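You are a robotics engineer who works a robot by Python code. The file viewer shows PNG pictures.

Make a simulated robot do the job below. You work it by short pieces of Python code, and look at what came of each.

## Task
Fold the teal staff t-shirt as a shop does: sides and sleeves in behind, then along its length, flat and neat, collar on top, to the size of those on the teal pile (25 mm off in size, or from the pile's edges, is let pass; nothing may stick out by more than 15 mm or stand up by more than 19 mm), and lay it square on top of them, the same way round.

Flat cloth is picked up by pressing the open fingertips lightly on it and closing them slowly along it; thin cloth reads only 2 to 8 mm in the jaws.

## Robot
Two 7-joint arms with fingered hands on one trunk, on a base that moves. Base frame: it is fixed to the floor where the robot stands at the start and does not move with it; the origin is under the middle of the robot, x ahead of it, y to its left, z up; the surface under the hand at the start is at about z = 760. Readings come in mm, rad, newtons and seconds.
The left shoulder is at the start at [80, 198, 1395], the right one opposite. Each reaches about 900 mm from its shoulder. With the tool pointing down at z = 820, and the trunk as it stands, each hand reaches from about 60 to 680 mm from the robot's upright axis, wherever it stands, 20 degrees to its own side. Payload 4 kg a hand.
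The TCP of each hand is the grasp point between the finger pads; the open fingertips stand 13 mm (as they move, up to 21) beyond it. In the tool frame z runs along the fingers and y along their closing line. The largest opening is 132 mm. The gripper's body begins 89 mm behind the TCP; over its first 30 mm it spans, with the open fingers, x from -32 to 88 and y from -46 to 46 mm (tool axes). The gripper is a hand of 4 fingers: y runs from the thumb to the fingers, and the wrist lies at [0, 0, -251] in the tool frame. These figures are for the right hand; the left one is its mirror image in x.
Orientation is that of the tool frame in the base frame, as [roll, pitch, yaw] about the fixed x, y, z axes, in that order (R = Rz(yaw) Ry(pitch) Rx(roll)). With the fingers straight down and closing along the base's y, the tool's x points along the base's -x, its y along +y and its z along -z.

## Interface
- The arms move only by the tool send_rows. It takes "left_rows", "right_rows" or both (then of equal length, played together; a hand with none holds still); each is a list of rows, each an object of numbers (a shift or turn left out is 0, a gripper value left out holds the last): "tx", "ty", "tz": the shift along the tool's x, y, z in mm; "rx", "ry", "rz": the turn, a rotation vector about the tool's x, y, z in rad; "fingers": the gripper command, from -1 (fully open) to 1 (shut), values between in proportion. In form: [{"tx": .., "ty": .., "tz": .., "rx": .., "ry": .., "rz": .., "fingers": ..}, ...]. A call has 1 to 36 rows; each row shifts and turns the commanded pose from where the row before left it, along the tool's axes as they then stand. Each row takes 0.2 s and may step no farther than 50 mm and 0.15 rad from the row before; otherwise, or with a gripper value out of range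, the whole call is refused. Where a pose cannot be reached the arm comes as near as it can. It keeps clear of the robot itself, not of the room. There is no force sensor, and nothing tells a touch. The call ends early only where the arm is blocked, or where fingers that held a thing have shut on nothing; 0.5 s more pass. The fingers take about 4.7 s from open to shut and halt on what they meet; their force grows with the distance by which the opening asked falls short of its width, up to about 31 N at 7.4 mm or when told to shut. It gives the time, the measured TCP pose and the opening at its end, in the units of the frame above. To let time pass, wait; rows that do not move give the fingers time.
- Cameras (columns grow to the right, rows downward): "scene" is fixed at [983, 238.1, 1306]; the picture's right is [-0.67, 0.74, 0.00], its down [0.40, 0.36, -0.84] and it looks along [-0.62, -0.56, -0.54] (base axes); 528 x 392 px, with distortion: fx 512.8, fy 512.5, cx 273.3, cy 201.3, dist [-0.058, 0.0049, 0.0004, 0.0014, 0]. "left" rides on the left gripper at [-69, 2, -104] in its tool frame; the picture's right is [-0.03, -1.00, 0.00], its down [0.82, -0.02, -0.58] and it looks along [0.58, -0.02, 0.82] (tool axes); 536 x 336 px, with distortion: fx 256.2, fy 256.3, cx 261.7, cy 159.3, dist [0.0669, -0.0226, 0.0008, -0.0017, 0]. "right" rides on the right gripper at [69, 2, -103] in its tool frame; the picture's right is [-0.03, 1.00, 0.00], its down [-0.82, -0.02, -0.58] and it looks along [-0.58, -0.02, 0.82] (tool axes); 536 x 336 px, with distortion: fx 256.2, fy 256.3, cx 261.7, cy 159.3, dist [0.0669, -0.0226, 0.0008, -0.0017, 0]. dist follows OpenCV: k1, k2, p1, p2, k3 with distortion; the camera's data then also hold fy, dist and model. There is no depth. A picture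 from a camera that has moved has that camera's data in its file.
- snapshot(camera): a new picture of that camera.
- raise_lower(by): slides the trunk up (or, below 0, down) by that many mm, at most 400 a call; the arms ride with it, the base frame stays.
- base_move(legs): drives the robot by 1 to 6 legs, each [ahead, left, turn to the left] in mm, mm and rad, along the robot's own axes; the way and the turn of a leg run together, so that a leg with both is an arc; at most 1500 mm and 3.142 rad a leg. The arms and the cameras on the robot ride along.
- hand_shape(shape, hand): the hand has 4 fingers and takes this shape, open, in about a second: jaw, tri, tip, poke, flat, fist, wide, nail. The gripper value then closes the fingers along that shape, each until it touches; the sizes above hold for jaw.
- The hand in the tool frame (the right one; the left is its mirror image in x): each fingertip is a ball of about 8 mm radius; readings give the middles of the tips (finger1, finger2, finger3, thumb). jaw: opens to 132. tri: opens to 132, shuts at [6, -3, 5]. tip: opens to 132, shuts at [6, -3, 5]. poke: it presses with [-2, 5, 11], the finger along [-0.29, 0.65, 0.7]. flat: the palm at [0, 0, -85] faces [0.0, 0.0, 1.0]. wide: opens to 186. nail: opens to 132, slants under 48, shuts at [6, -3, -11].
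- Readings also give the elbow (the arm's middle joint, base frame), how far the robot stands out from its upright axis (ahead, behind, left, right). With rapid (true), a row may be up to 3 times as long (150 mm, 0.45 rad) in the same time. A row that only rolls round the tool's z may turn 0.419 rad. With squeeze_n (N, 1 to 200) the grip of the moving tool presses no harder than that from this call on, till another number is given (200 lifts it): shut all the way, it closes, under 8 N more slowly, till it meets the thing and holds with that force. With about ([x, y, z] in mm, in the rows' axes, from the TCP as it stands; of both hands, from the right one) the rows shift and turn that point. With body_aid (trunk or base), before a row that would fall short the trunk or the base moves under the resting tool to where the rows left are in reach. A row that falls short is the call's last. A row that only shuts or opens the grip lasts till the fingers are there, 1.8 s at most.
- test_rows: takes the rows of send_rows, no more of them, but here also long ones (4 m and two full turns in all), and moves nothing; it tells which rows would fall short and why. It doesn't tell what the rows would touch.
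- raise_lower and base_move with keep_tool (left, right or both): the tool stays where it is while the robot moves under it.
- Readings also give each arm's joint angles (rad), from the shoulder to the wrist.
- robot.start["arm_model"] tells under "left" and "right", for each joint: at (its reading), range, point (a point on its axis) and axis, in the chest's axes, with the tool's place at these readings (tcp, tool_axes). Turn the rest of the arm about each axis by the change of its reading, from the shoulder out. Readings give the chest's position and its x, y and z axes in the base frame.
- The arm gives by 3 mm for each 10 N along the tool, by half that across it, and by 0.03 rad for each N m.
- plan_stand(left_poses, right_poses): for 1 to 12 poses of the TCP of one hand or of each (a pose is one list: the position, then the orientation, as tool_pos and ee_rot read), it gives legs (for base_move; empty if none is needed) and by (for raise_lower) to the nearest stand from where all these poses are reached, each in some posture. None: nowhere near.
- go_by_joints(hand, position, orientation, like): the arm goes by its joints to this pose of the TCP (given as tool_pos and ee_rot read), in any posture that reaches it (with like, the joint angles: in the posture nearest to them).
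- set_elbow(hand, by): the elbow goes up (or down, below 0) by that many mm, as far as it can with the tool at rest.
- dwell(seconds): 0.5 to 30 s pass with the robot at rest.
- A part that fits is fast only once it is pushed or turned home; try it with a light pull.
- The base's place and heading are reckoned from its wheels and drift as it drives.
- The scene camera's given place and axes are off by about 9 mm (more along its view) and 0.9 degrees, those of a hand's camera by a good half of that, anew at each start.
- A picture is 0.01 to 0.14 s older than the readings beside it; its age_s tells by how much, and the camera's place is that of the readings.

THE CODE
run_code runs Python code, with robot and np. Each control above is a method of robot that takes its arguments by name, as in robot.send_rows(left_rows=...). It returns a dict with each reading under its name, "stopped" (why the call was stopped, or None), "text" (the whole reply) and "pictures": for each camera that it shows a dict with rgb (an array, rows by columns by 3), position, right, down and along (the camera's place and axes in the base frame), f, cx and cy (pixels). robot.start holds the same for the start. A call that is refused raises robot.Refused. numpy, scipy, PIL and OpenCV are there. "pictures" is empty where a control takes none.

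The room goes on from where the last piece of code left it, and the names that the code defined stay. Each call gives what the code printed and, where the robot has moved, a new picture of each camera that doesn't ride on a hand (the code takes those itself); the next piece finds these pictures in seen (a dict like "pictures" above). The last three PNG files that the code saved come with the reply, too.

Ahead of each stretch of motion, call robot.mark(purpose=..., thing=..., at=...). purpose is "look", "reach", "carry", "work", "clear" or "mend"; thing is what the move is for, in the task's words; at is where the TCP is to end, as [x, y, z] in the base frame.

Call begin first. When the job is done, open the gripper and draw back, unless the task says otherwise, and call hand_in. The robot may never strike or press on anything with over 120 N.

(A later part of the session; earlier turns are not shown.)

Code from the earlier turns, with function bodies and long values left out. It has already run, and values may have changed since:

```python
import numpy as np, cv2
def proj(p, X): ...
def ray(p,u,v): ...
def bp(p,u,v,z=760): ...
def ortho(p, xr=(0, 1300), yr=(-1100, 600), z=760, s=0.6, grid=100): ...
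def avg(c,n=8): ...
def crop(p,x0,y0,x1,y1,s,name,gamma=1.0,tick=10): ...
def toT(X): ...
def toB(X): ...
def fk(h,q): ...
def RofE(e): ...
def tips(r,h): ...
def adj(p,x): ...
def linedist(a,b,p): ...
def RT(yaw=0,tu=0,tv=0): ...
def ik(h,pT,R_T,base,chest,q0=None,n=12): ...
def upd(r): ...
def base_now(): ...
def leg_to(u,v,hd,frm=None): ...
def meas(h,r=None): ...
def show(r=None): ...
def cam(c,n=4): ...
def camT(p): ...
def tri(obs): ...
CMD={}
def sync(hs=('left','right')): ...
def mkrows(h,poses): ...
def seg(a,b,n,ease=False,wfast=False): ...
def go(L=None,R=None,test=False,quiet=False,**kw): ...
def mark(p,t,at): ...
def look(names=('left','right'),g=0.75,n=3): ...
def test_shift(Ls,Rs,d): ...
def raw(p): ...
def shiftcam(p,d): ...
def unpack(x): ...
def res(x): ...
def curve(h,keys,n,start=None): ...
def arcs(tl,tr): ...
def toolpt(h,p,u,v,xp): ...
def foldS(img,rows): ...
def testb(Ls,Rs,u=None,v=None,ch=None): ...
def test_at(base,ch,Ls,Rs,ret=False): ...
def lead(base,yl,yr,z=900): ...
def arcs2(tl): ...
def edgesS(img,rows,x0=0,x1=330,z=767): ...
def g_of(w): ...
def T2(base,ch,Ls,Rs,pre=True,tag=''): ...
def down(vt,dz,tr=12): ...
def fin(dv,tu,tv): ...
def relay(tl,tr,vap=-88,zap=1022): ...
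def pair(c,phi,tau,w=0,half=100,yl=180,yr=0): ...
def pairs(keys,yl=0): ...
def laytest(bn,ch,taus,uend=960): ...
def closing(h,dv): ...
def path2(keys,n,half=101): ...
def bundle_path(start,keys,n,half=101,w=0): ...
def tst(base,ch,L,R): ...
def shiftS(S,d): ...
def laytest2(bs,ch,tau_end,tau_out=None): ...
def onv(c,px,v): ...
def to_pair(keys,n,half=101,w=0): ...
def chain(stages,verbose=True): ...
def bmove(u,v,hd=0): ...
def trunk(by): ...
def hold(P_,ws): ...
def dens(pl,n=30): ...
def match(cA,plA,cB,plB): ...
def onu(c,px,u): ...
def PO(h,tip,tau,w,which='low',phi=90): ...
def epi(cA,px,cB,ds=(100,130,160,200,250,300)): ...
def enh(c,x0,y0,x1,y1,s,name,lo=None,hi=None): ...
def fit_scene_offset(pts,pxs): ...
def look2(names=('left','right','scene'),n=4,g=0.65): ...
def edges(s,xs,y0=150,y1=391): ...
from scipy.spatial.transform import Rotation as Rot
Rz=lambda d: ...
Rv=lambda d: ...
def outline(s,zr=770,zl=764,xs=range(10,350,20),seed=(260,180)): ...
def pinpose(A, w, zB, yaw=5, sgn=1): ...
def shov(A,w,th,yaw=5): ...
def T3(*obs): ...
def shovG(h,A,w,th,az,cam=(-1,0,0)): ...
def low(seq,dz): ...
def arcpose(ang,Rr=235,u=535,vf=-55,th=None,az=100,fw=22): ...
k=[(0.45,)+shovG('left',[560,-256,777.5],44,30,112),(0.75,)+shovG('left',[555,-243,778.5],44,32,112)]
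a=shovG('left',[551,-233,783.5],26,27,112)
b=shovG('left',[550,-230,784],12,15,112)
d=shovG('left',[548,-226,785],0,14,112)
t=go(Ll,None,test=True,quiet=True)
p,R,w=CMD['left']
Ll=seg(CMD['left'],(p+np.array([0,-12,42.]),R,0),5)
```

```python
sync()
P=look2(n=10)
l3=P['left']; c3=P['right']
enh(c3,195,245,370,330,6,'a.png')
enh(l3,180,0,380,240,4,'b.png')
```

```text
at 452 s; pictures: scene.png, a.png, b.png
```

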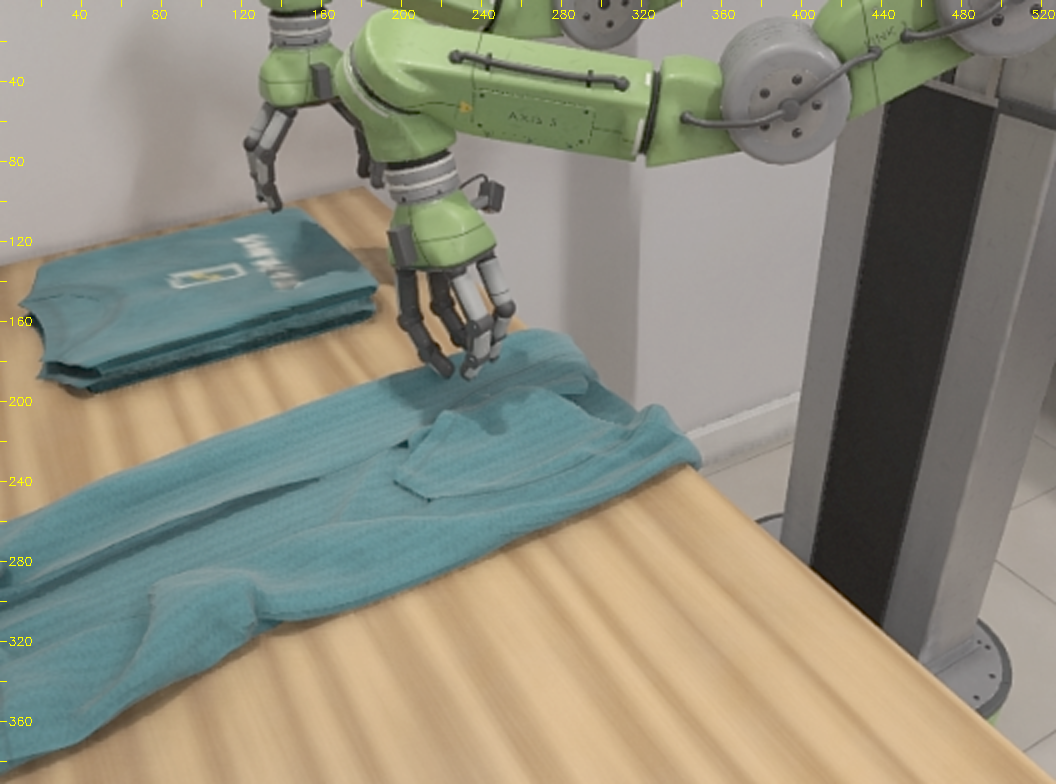

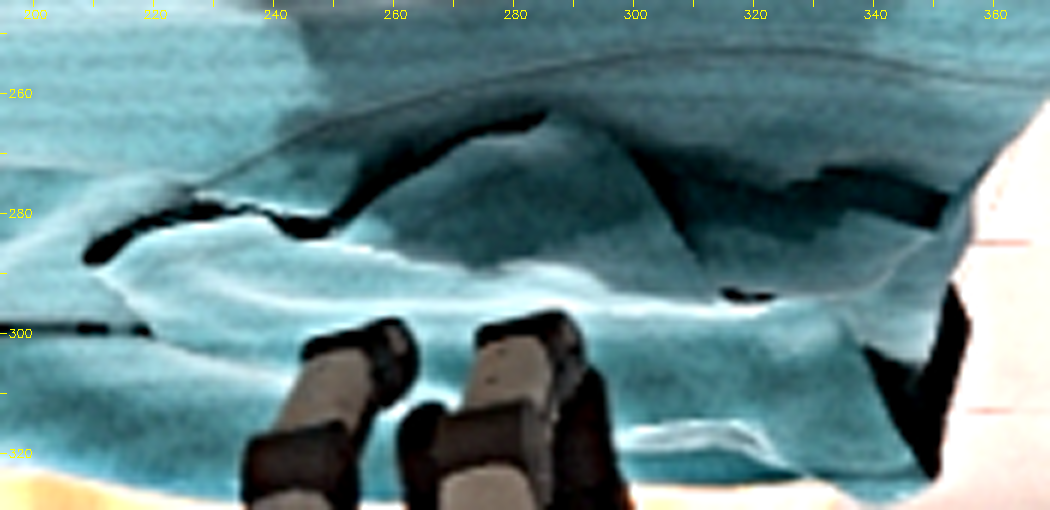

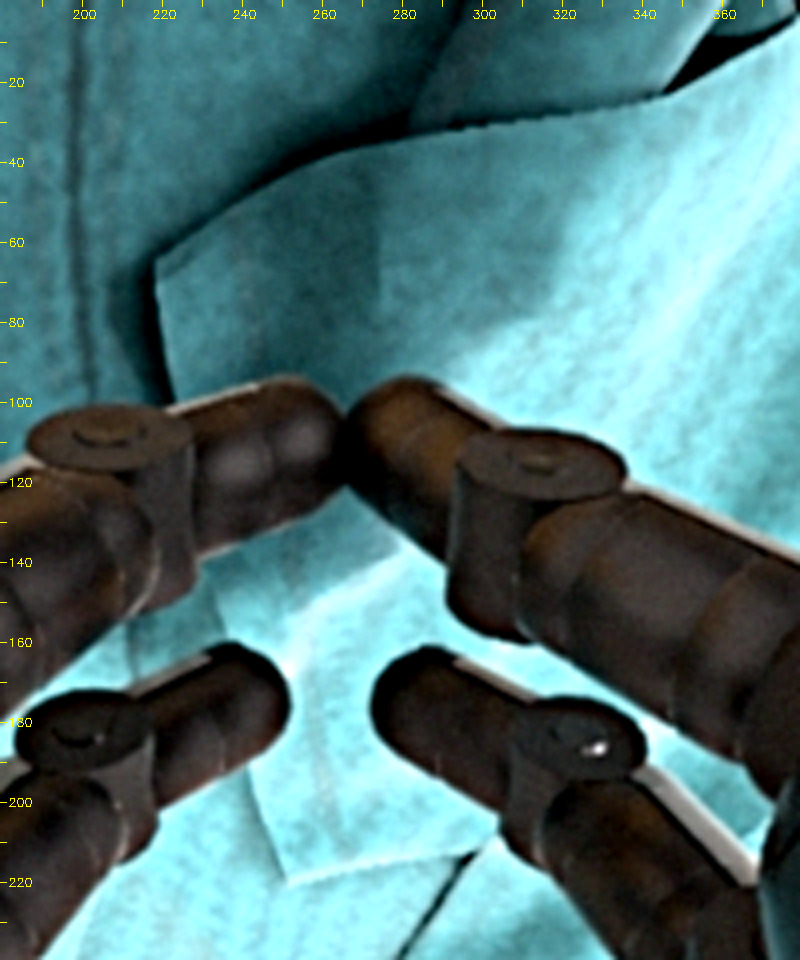

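```python
def curve_hit(camA,px,camB,poly,zs=np.arange(760,805,0.5)):
    poly=np.array(poly,float); best=None
    pp=np.concatenate([np.linspace(poly[i],poly[i+1],12) for i in range(len(poly)-1)])
    for z in zs:
        X=bp(camA,*px,z=z)
        d=min(np.linalg.norm(bp(camB,*q,z=z)-X) for q in pp[::2])
        if best is None or d<best[0]: best=(d,X)
    return np.round(best[1],1),round(best[0],1)
print('corner',tri([(l3,(218,65)),(c3,(286,265))]))
print('under',tri([(l3,(251,220)),(c3,(209,288))]))
print('pleat',tri([(l3,(345,23)),(c3,(314,293))]))
s3=P['scene']
for px in [(240,48),(265,37),(290,32)]:
    print('top',px,curve_hit(l3,px,c3,[(286,264),(297,268),(303,275),(308,285),(313,292)]))
for px in [(220,85),(223,100),(233,148),(240,190)]:
    print('open',px,curve_hit(l3,px,c3,[(286,266),(272,269),(260,276),(250,283),(243,284),(235,280),(222,282),(209,288)]))
```

```text
corner (array([ 527.5, -256.7,  782.2]), [0.7, 0.7])
under (array([ 648.2, -187. ,  777.6]), [0.7, 0.7])
pleat (array([ 483.1, -202.5,  793.5]), [0.9, 0.9])
top (240, 48) (array([ 514.6, -247.7,  779.5]), np.float64(1.3))
top (265, 37) (array([ 504.2, -237.5,  783. ]), np.float64(0.5))
top (290, 32) (array([ 496.6, -230.2,  795.5]), np.float64(0.3))
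open (220, 85) (array([ 536.8, -252.8,  783.5]), np.float64(1.3))
open (223, 100) (array([ 545.1, -248.3,  783. ]), np.float64(1.4))
open (233, 148) (array([ 572.3, -233.3,  789.5]), np.float64(1.1))
open (240, 190) (array([ 613.2, -211.5,  780.5]), np.float64(0.9))
at 452 s; pictures: none, as the robot has not moved
```

```python
Ru=lambda d: Rot.from_euler('x',d,degrees=True).as_matrix()
RB=np.array([[0,-1,0],[-1,0,0],[0,0,-1.]])   # x=-v, y=-u, z down
def pairpose(X,w,lean=-15,yaw=0,fw=0,xs=-18):
    R=Rv(-fw)@Rz(yaw)@Ru(lean)@RB
    return (np.array(X,float)-R@np.array([xs,0,5.]),R,w)
mark('reach','teal staff t-shirt: left sleeve',[531,-250,790])
a=pairpose([531,-238,815],62,yaw=-4); b=pairpose([531,-238,780],62,yaw=-4)
Ll=seg(CMD['left'],a,15,ease=False)+seg(a,b,5,ease=True)
def arc2(ang,Rr=228,u=531,vf=-55):
    a=np.radians(ang)
    return pairpose([u,vf-Rr*np.cos(a),766+Rr*np.sin(a)],0,lean=np.interp(ang,[0,90,130],[-15,-20,-35]),yaw=-4,fw=np.interp(ang,[0,20,60,110,150],[0,4,14,14,8]))
t=go(Ll+[arc2(x) for x in np.linspace(5,125,14)],None,test=True,quiet=True)
if 'every row' in t['text']:
    r=go(Ll,None)
    P=look2()
```

```text
every row is in reach
left fingertips at the last pose, as now bent (base frame): [[524.0, -83.0, 950.0], [503.0, -107.0, 969.0], [527.0, -117.0, 974.0], [536.0, -87.0, 953.0]]
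t 456.9 stopped None base [  75.5 -187.1   -0.1] chest 1311.2
  left [ 529.9 -254.1  789.4] z [ -2. -26. -97.] y [-100.    7.    0.] w 60.9 tips [[-17.7, 39.1, 4.5], [18.6, 38.3, 5.1], [18.0, -38.2, 5.3], [-19.2, -38.1, 5.1]] q [-0.476, -0.019, 0.599, 1.145, 2.733, 1.976, -0.216]
  right [ 560.4 -535.5  899.6] z [   0.    0. -100.] y [-100.   -2.   -0.] w 98.9 tips [[17.7, 57.8, 4.8], [-17.6, 58.1, 6.3], [-17.4, -58.3, 6.4], [18.2, -57.3, 7.1]] q [0.349, -0.162, 1.115, 0.981, 2.162, 2.499, -1.349]
   err left [ 0.1 -0.1 -0.1] [-0.   0.1  0.2]
   err right [0.1 0.1 0.1] [0. 0. 0.]
at 457 s; pictures: scene, left.png, right.png, scene.png
```

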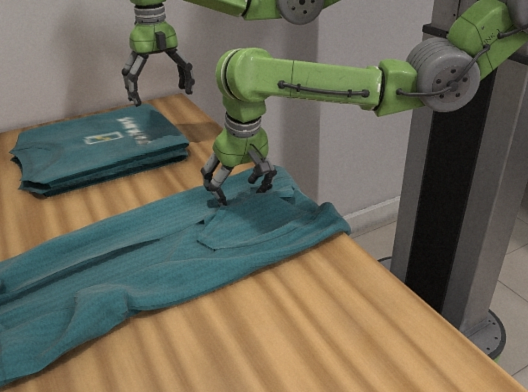

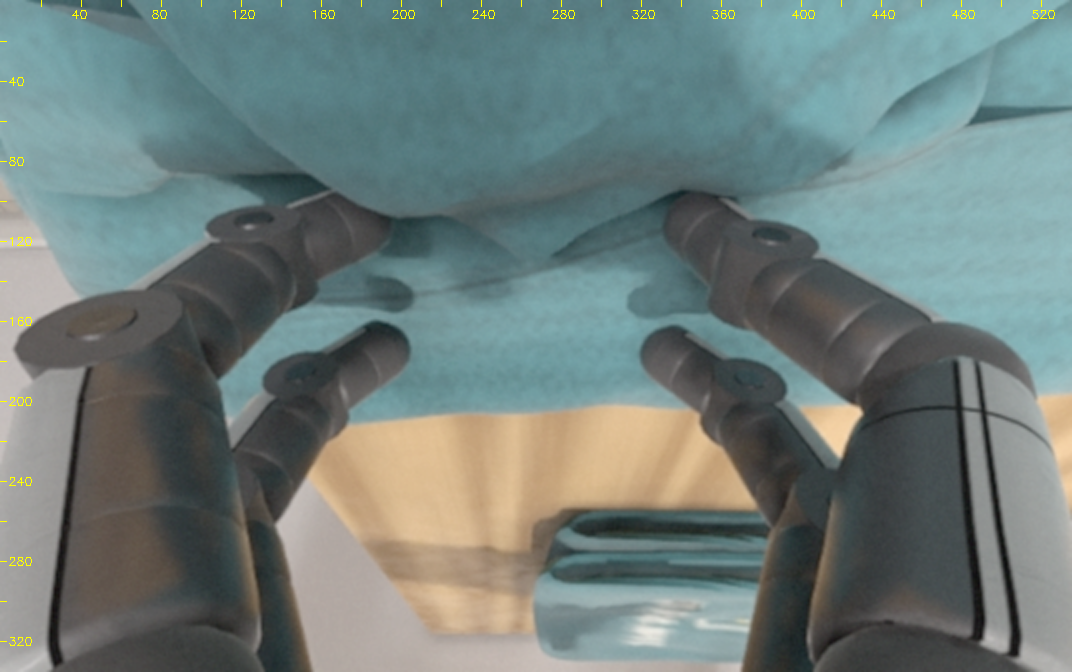

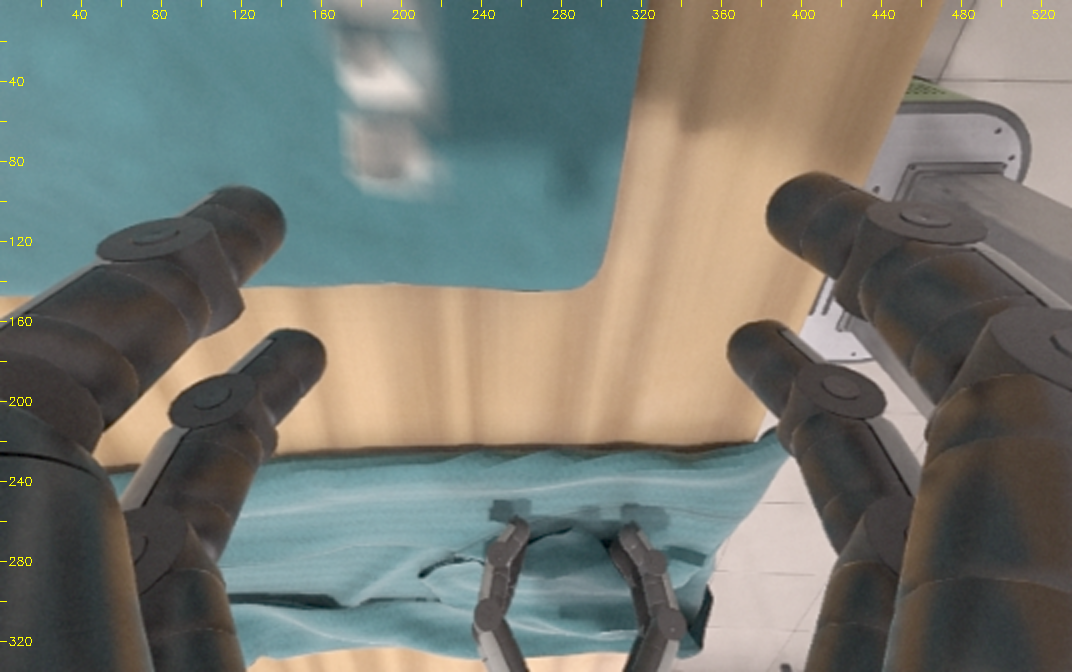

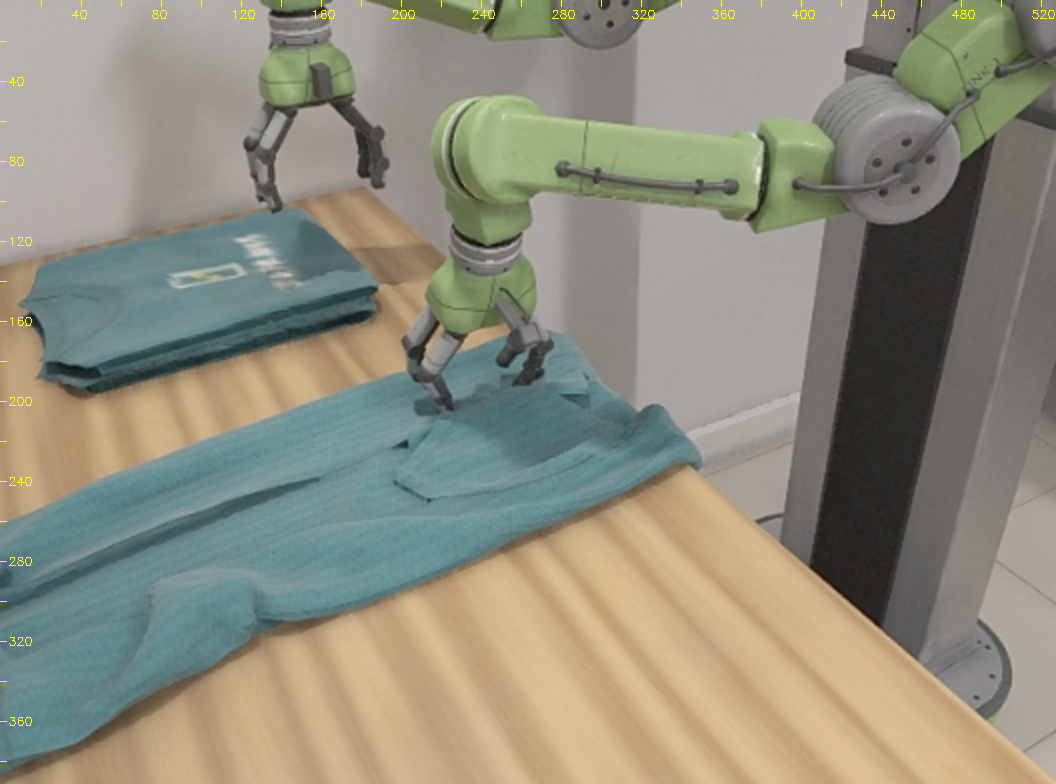

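```python
Ll=seg(CMD['left'],pairpose([531,-237,778.5],0,yaw=-4),13); Ll+=[Ll[-1]]*2
r=go(Ll,None)
P=look2(('left','right'))
```

```text
t 461.8 stopped None base [  75.5 -187.1   -0.1] chest 1311.2
  left [ 529.7 -252.9  788.1] z [ -2. -26. -97.] y [-100.    7.    0.] w 11.2 tips [[-17.4, 6.2, 2.4], [18.3, 3.5, 1.2], [17.9, -4.8, 1.3], [-18.5, -9.2, 3.0]] q [-0.475, -0.021, 0.597, 1.147, 2.735, 1.972, -0.216]
  right [ 560.4 -535.5  899.5] z [   0.    0. -100.] y [-100.   -2.   -0.] w 98.9 tips [[17.7, 57.8, 4.8], [-17.6, 58.1, 6.3], [-17.4, -58.3, 6.4], [18.2, -57.3, 7.1]] q [0.349, -0.162, 1.115, 0.981, 2.162, 2.499, -1.349]
   err left [-0.2  0.1  0.1] [-0.   0.1  0.1]
   err right [0.1 0.1 0. ] [0. 0. 0.]
at 462 s; pictures: scene, left.png, right.png
```

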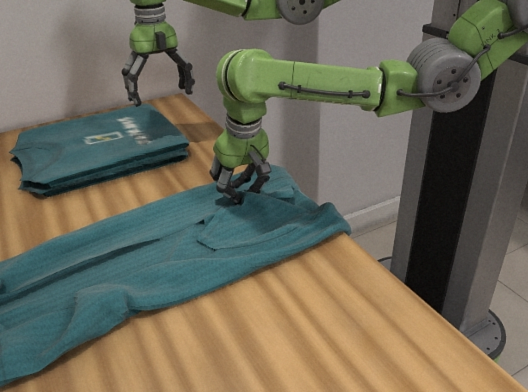

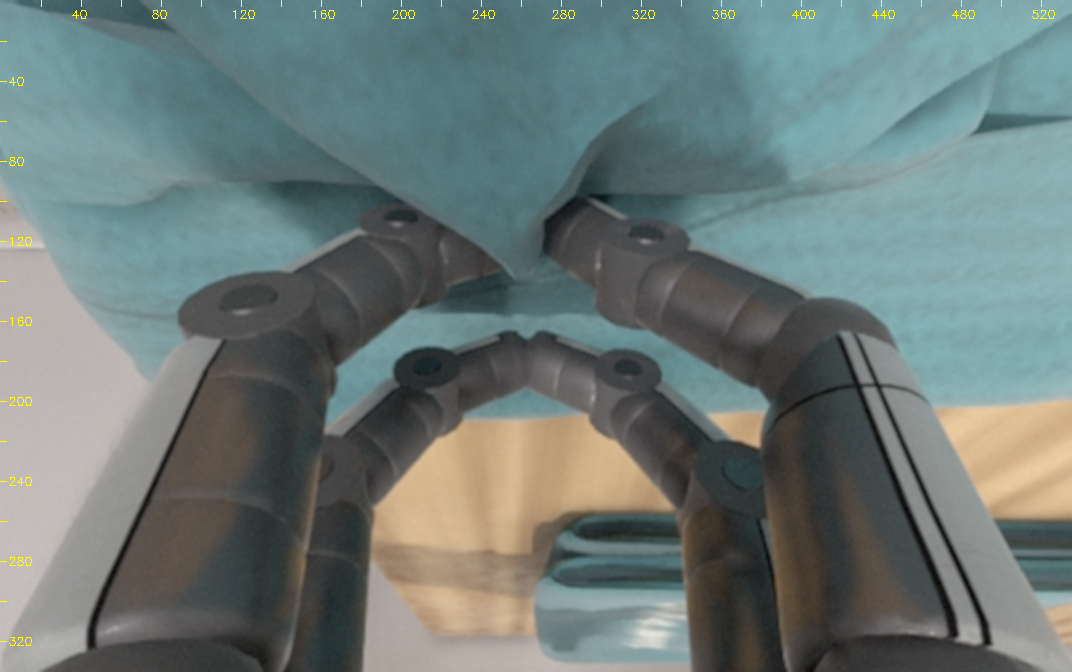

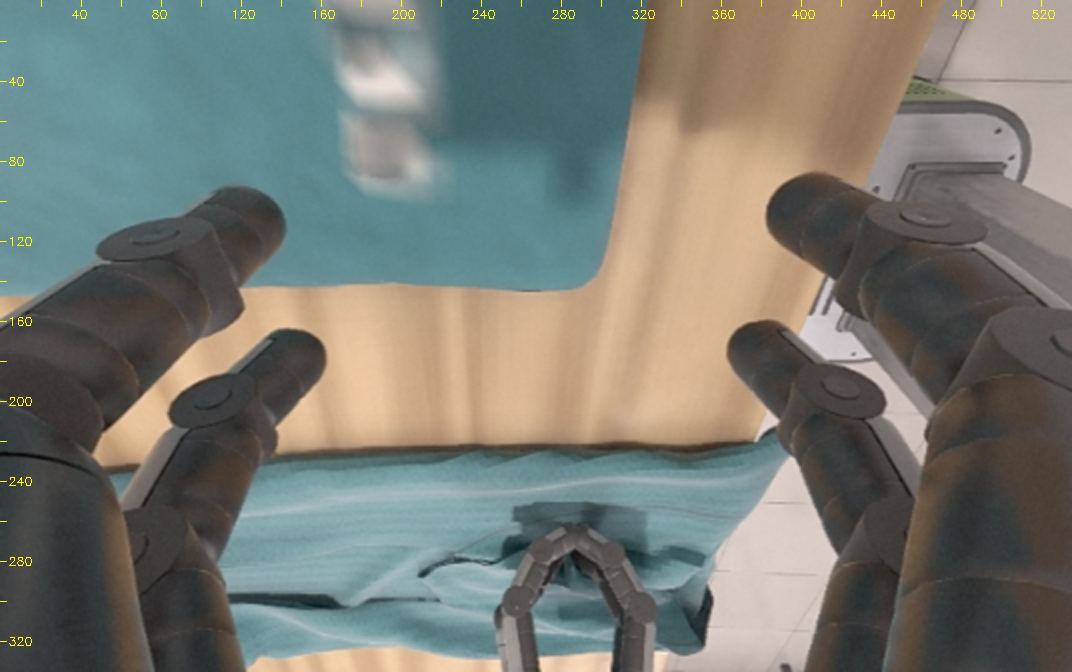

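```python
mark('work','teal staff t-shirt: left sleeve and side',[531,30,975])
Ll=curve('left',[(0.4,)+pairpose([531,-243,800],0,yaw=-4),(1.0,)+pairpose([531,-255,840],0,yaw=-4,fw=3)],6)
r=go(Ll,None)
P=look2()
```

```text
t 463.4 stopped None base [  75.5 -187.1   -0.1] chest 1311.2
  left [ 529.2 -271.   849.4] z [  4. -26. -96.] y [-100.    7.   -6.] w 10.9 tips [[-17.4, 6.2, 2.4], [18.3, 3.5, 1.2], [17.9, -4.8, 1.3], [-18.5, -9.2, 3.0]] q [-0.527, -0.066, 0.719, 1.234, 2.62, 2.126, -0.23]
  right [ 560.3 -535.6  899.5] z [   0.    0. -100.] y [-100.   -2.   -0.] w 98.9 tips [[17.7, 57.8, 4.8], [-17.6, 58.1, 6.3], [-17.4, -58.3, 6.4], [18.2, -57.3, 7.1]] q [0.349, -0.162, 1.115, 0.979, 2.161, 2.499, -1.349]
   err left [-0.2  0.1 -0. ] [-0.1 -0.2  0.2]
   err right [0. 0. 0.] [0. 0. 0.]
at 464 s; pictures: scene, left.png, right.png, scene.png
```

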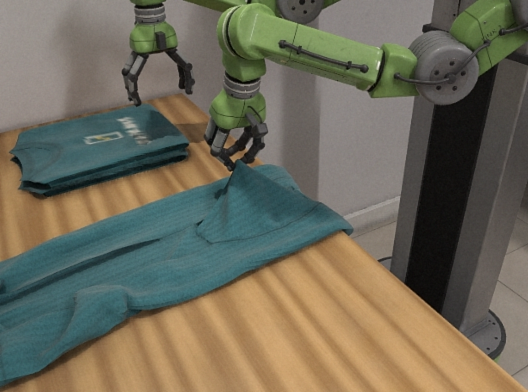

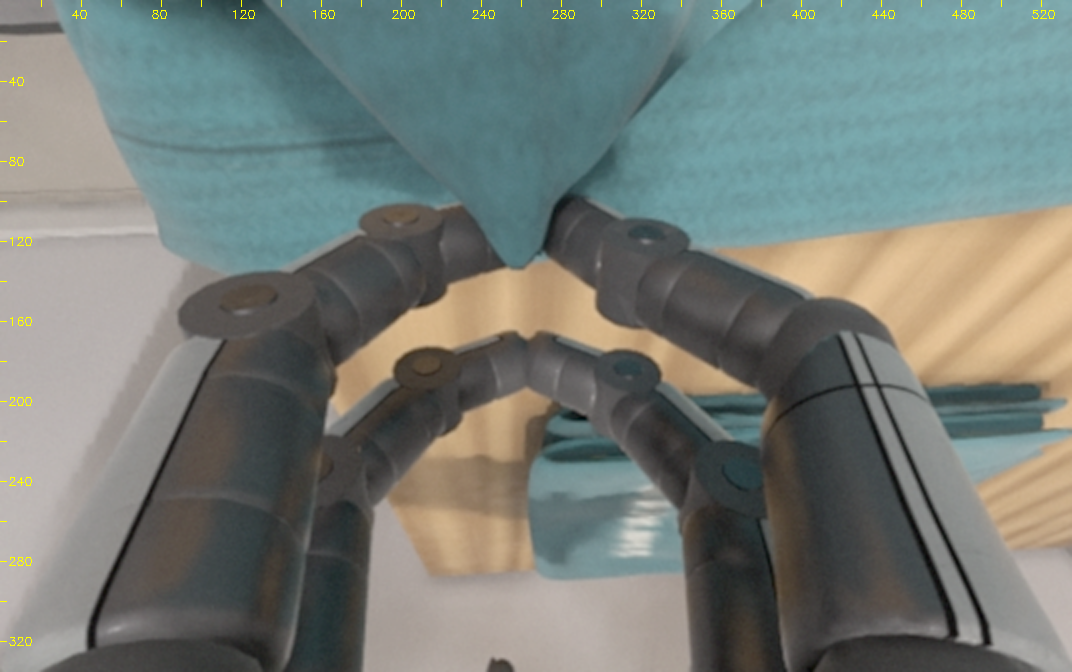

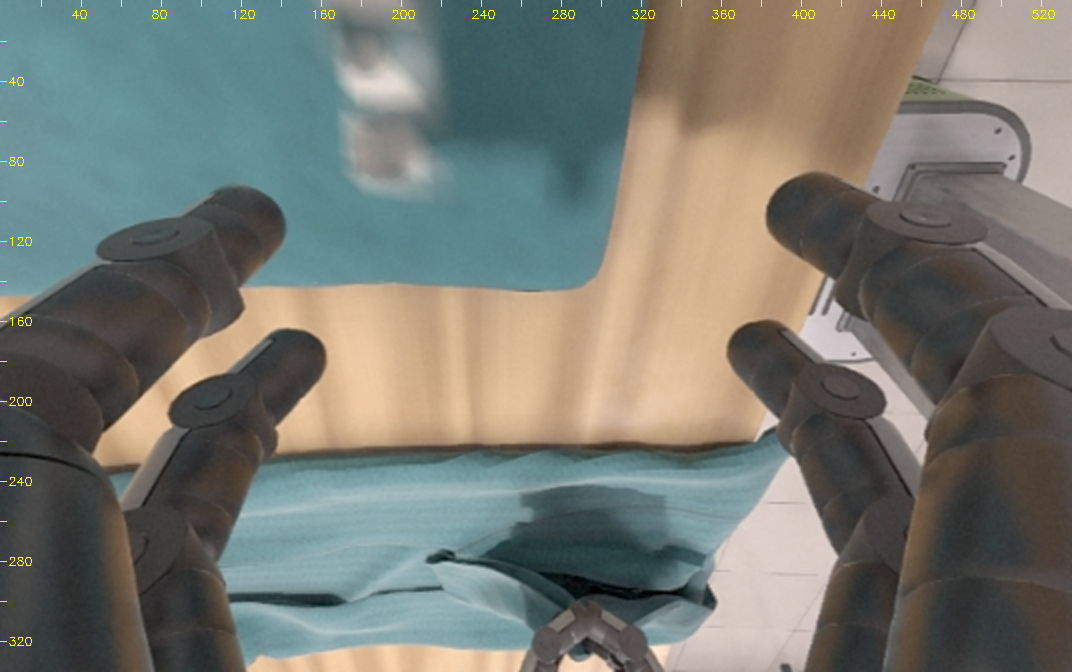

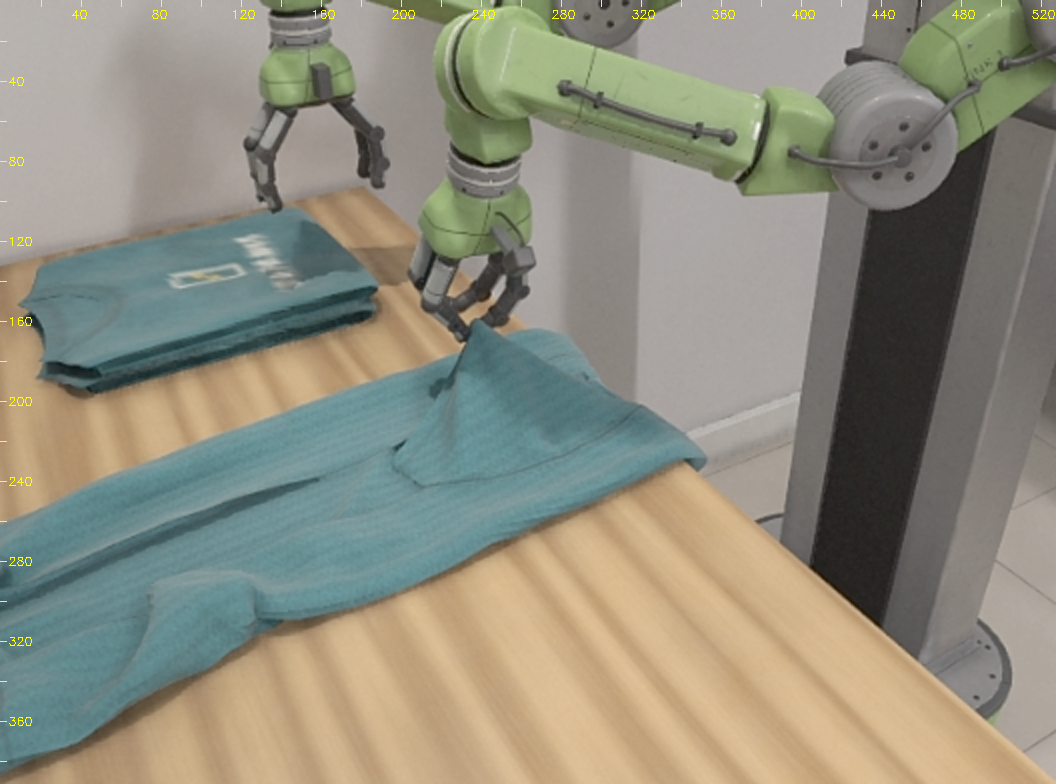

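```python
Ll=[arc2(a,Rr=np.interp(a,[21,45,100],[216,234,238])) for a in np.linspace(26,100,14)]
t=go(Ll,None,test=True,quiet=True)
if 'every row' in t['text']:
    r=go(Ll,None)
    P=look2()
```

```text
every row is in reach
left fingertips at the last pose, as now bent (base frame): [[498.0, -167.0, 1001.0], [484.0, -197.0, 1016.0], [492.0, -200.0, 1018.0], [512.0, -172.0, 1003.0]]
t 467.0 stopped None base [  75.5 -187.1   -0.1] chest 1311.2
  left [ 526.9  -27.6 1011.6] z [ 19. -41. -89.] y [-97.   7. -24.] w 10.9 tips [[-17.4, 6.2, 2.4], [18.3, 3.5, 1.2], [17.9, -4.8, 1.3], [-18.5, -9.2, 3.0]] q [0.208, -0.562, 1.414, 1.351, 2.468, 2.737, -1.248]
  right [ 560.4 -535.1  899.7] z [   0.    0. -100.] y [-100.   -2.   -0.] w 98.9 tips [[17.7, 57.8, 4.8], [-17.6, 58.1, 6.3], [-17.4, -58.3, 6.4], [18.2, -57.3, 7.1]] q [0.349, -0.161, 1.115, 0.979, 2.162, 2.499, -1.349]
   err left [-0.2  0.5 -0. ] [-0.2 -0.1 -0.2]
   err right [0.  0.5 0.2] [-0.1 -0.   0. ]
at 468 s; pictures: scene, left.png, right.png, scene.png
```

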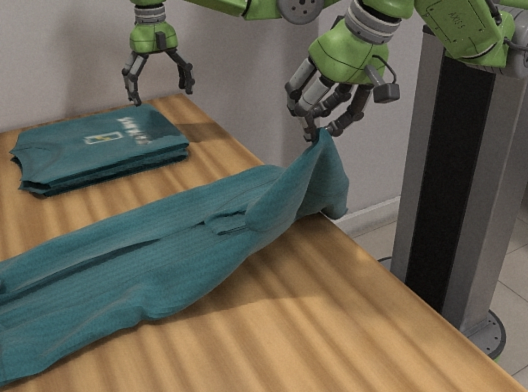

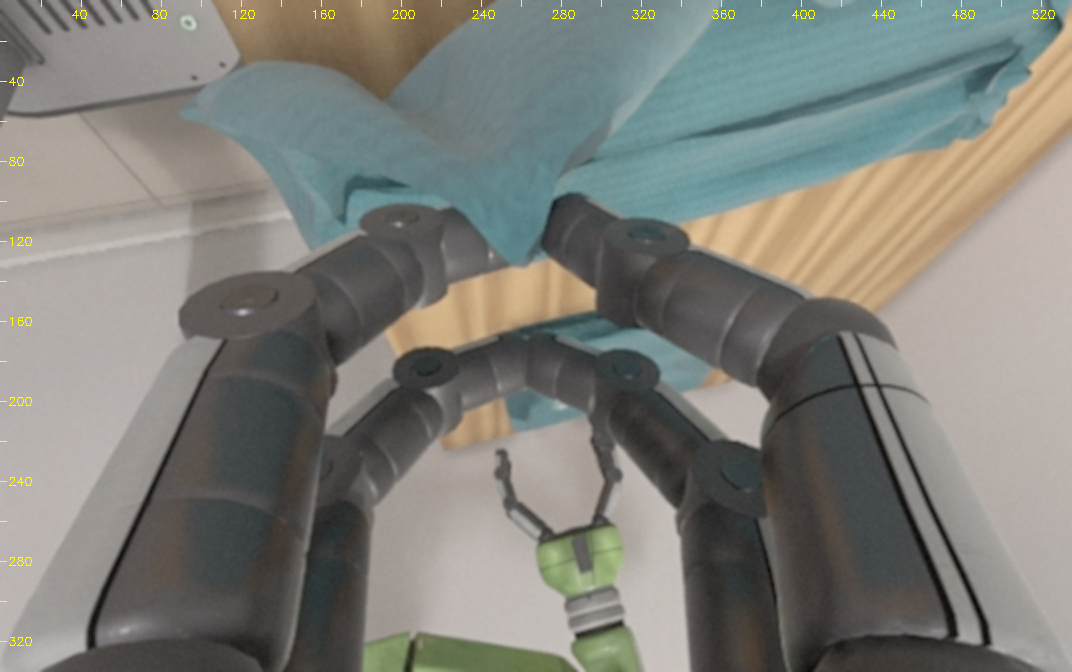

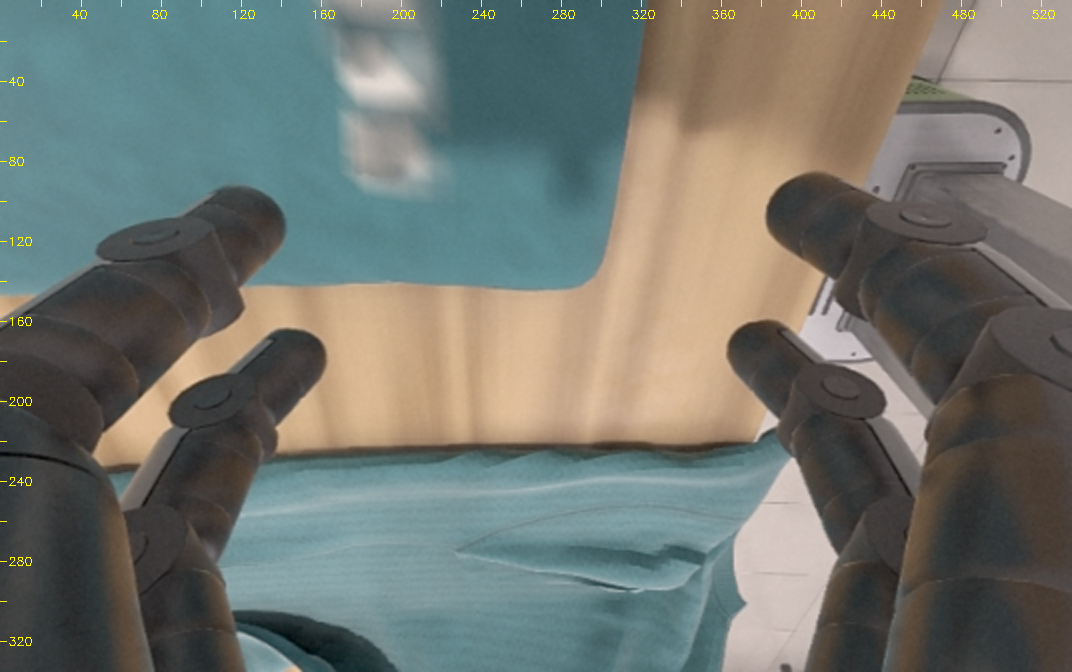

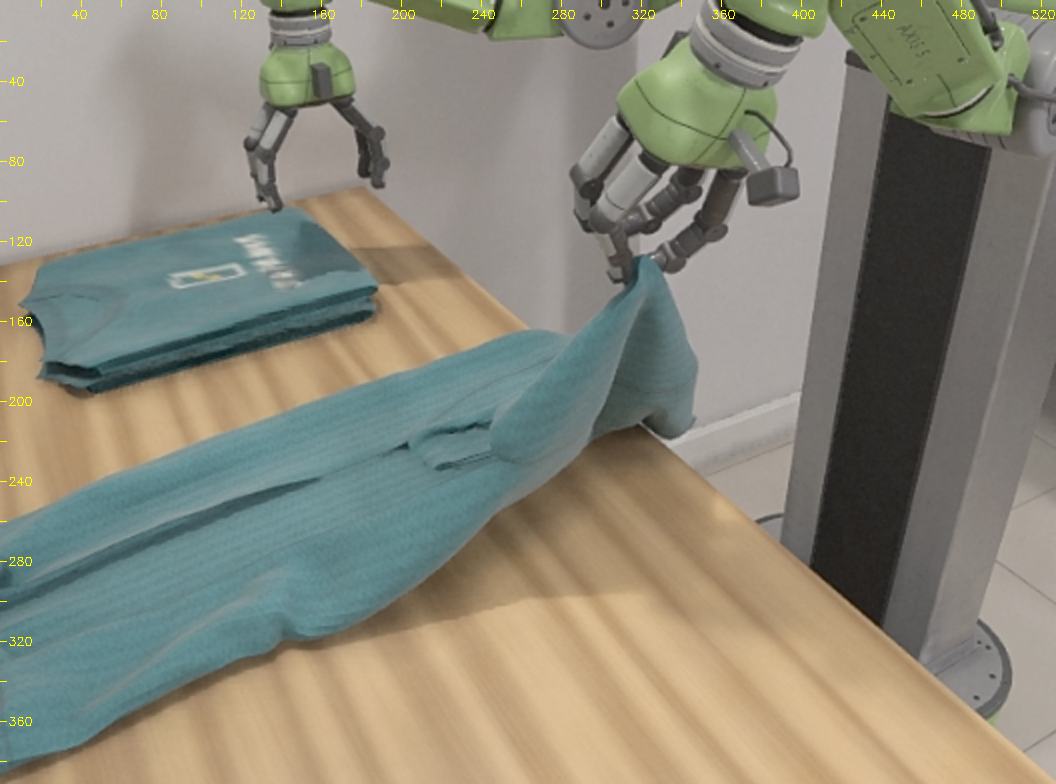

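```python
Ll=[arc2(a,Rr=np.interp(a,[100,140],[238,222])) for a in np.linspace(104,140,10)]
RR0=np.array([[-1,0,0],[0,1,0],[0,0,-1.]])
Rr=seg(CMD['right'],(np.array([540,-330,880.]),CMD['right'][1],100),10,ease=True)
t=go(Ll,Rr,test=True,quiet=True)
if 'every row' in t['text']:
    r=go(Ll,Rr)
    P=look2()
```

```text
every row is in reach
left fingertips at the last pose, as now bent (base frame): [[536.0, -44.0, 910.0], [524.0, -71.0, 931.0], [533.0, -74.0, 932.0], [550.0, -49.0, 911.0]]
right fingertips at the last pose, as now bent (base frame): [[357.0, -476.0, 874.0], [367.0, -442.0, 873.0], [478.0, -474.0, 874.0], [467.0, -509.0, 874.0]]
t 470.9 stopped None base [  75.5 -187.1   -0.1] chest 1311.2
  left [527.9 103.2 922.1] z [ 10. -57. -81.] y [-98.   7. -17.] w 10.9 tips [[-17.4, 6.2, 2.4], [18.3, 3.5, 1.2], [17.9, -4.8, 1.3], [-18.5, -9.2, 3.0]] q [0.604, -0.262, 1.257, 0.824, 2.595, 2.728, -1.679]
  right [ 540.3 -329.5  879.5] z [   0.    0. -100.] y [-100.   -2.   -0.] w 98.9 tips [[17.7, 57.8, 4.8], [-17.6, 58.1, 6.3], [-17.4, -58.3, 6.4], [18.2, -57.3, 7.1]] q [-0.15, -0.297, 1.037, 1.213, 2.124, 2.543, -0.885]
   err left [ 0.1  0.  -0.7] [-0.  -0.1 -0. ]
   err right [ 0.3  0.5 -0.5] [-0.2 -0.   0. ]
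at 471 s; pictures: scene, left.png, right.png, scene.png
```

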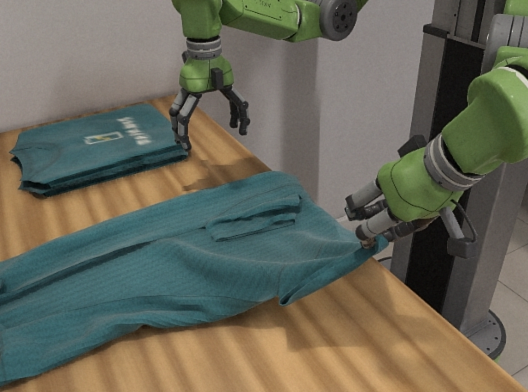

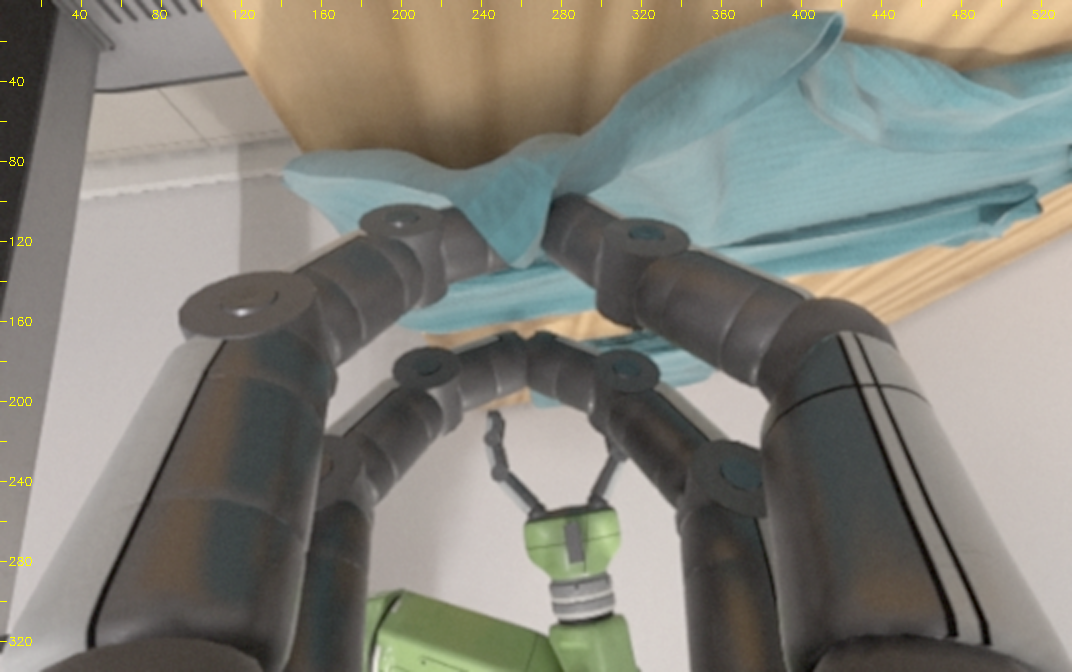

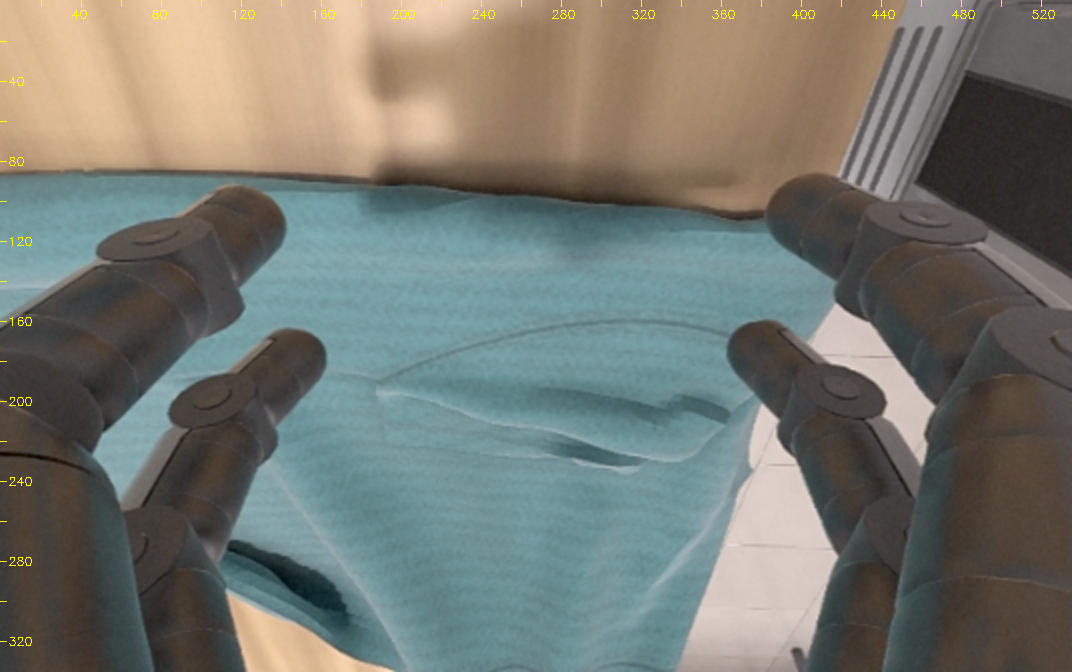

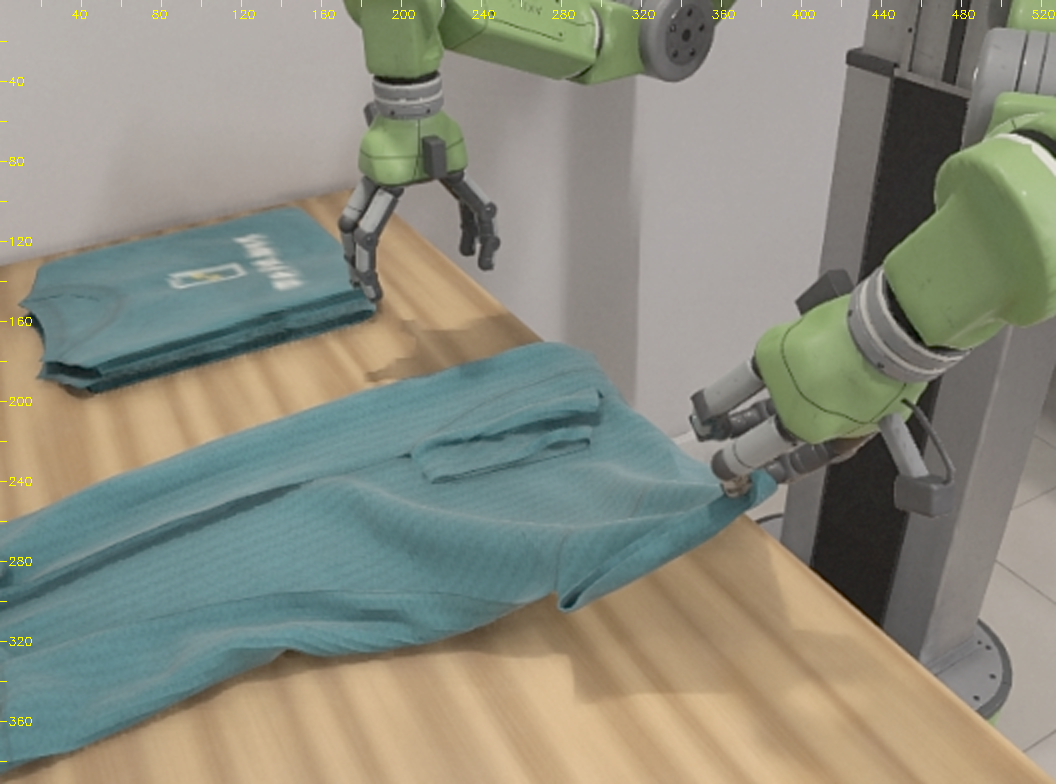

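```python
P=look2(n=10)
l=P['left']; c=P['right']; s=P['scene']
enh(c,170,130,430,336,4,'a.png')
enh(s,190,160,400,320,5,'b.png')
for px in [(0,87),(100,87),(190,92),(260,98),(330,103),(378,108)]:
    print('Rfold',px,[np.round(bp(c,*px,z=z)) for z in (766,772)])
for px in [(188,194),(190,217),(250,165),(310,160),(360,168),(290,232),(318,232),(340,229),(255,334),(310,334),(205,334),(135,230)]:
    print('R',px,[np.round(bp(c,*px,z=z)) for z in (765,775,785)])
for px in [(415,152),(380,195),(373,215),(375,233),(368,245)]:
    print('edge',px,[np.round(bp(c,*px,z=z)) for z in (725,745,765)])
for px in [(277,296),(279,268),(283,304),(206,227),(216,240),(293,222),(298,197)]:
    print('S',px,[np.round(bp(s,*px,z=z)) for z in (770,800,830,860)])
```

```text
Rfold (0, 87) [array([ 756., -315.,  766.]), array([ 749., -318.,  772.])]
Rfold (100, 87) [array([ 676., -316.,  766.]), array([ 672., -318.,  772.])]
Rfold (190, 92) [array([ 603., -312.,  766.]), array([ 601., -315.,  772.])]
Rfold (260, 98) [array([ 543., -307.,  766.]), array([ 543., -310.,  772.])]
Rfold (330, 103) [array([ 482., -302.,  766.]), array([ 484., -305.,  772.])]
Rfold (378, 108) [array([ 440., -297.,  766.]), array([ 442., -300.,  772.])]
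R (188, 194) [array([ 625., -193.,  765.]), array([ 621., -203.,  775.]), array([ 617., -212.,  785.])]
R (190, 217) [array([ 629., -156.,  765.]), array([ 625., -167.,  775.]), array([ 621., -178.,  785.])]
R (250, 165) [array([ 554., -234.,  765.]), array([ 554., -241.,  775.]), array([ 553., -249.,  785.])]
R (310, 160) [array([ 493., -240.,  765.]), array([ 495., -247.,  775.]), array([ 497., -255.,  785.])]
R (360, 168) [array([ 440., -230.,  765.]), array([ 445., -238.,  775.]), array([ 450., -245.,  785.])]
R (290, 232) [array([ 507., -128.,  765.]), array([ 508., -140.,  775.]), array([ 510., -152.,  785.])]
R (318, 232) [array([ 471., -128.,  765.]), array([ 475., -140.,  775.]), array([ 478., -153.,  785.])]
R (340, 229) [array([ 445., -134.,  765.]), array([ 449., -146.,  775.]), array([ 454., -158.,  785.])]
R (255, 334) [array([557., 166., 765.]), array([556., 140., 775.]), array([555., 113., 785.])]
R (310, 334) [array([453., 164., 765.]), array([457., 138., 775.]), array([461., 112., 785.])]
R (205, 334) [array([652., 165., 765.]), array([646., 138., 775.]), array([641., 112., 785.])]
R (135, 230) [array([ 701., -133.,  765.]), array([ 693., -145.,  775.]), array([ 686., -158.,  785.])]
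edge (415, 152) [array([ 364., -223.,  725.]), array([ 378., -236.,  745.]), array([ 392., -250.,  765.])]
edge (380, 195) [array([ 386., -154.,  725.]), array([ 398., -173.,  745.]), array([ 410., -192.,  765.])]
edge (373, 215) [array([ 386., -116.,  725.]), array([ 398., -138.,  745.]), array([ 410., -160.,  765.])]
edge (375, 233) [array([374., -77., 725.]), array([ 387., -102.,  745.]), array([ 400., -127.,  765.])]
edge (368, 245) [array([378., -48., 725.]), array([391., -76., 745.]), array([ 403., -103.,  765.])]
S (277, 296) [array([598.,   7., 770.]), array([614.,  34., 800.]), array([630.,  62., 830.]), array([646.,  89., 860.])]
S (279, 268) [array([564., -46., 770.]), array([582., -15., 800.]), array([599.,  15., 830.]), array([617.,  45., 860.])]
S (283, 304) [array([599.,  26., 770.]), array([615.,  52., 800.]), array([631.,  78., 830.]), array([646., 104., 860.])]
S (206, 227) [array([ 619., -204.,  770.]), array([ 634., -165.,  800.]), array([ 648., -126.,  830.]), array([663., -86., 860.])]
S (216, 240) [array([ 620., -161.,  770.]), array([ 634., -125.,  800.]), array([649., -88., 830.]), array([663., -51., 860.])]
S (293, 222) [array([ 480., -140.,  770.]), array([ 503., -105.,  800.]), array([525., -69., 830.]), array([547., -33., 860.])]
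S (298, 197) [array([ 429., -205.,  770.]), array([ 454., -166.,  800.]), array([ 480., -127.,  830.]), array([505., -87., 860.])]
at 471 s; pictures: scene.png, a.png, b.png
```

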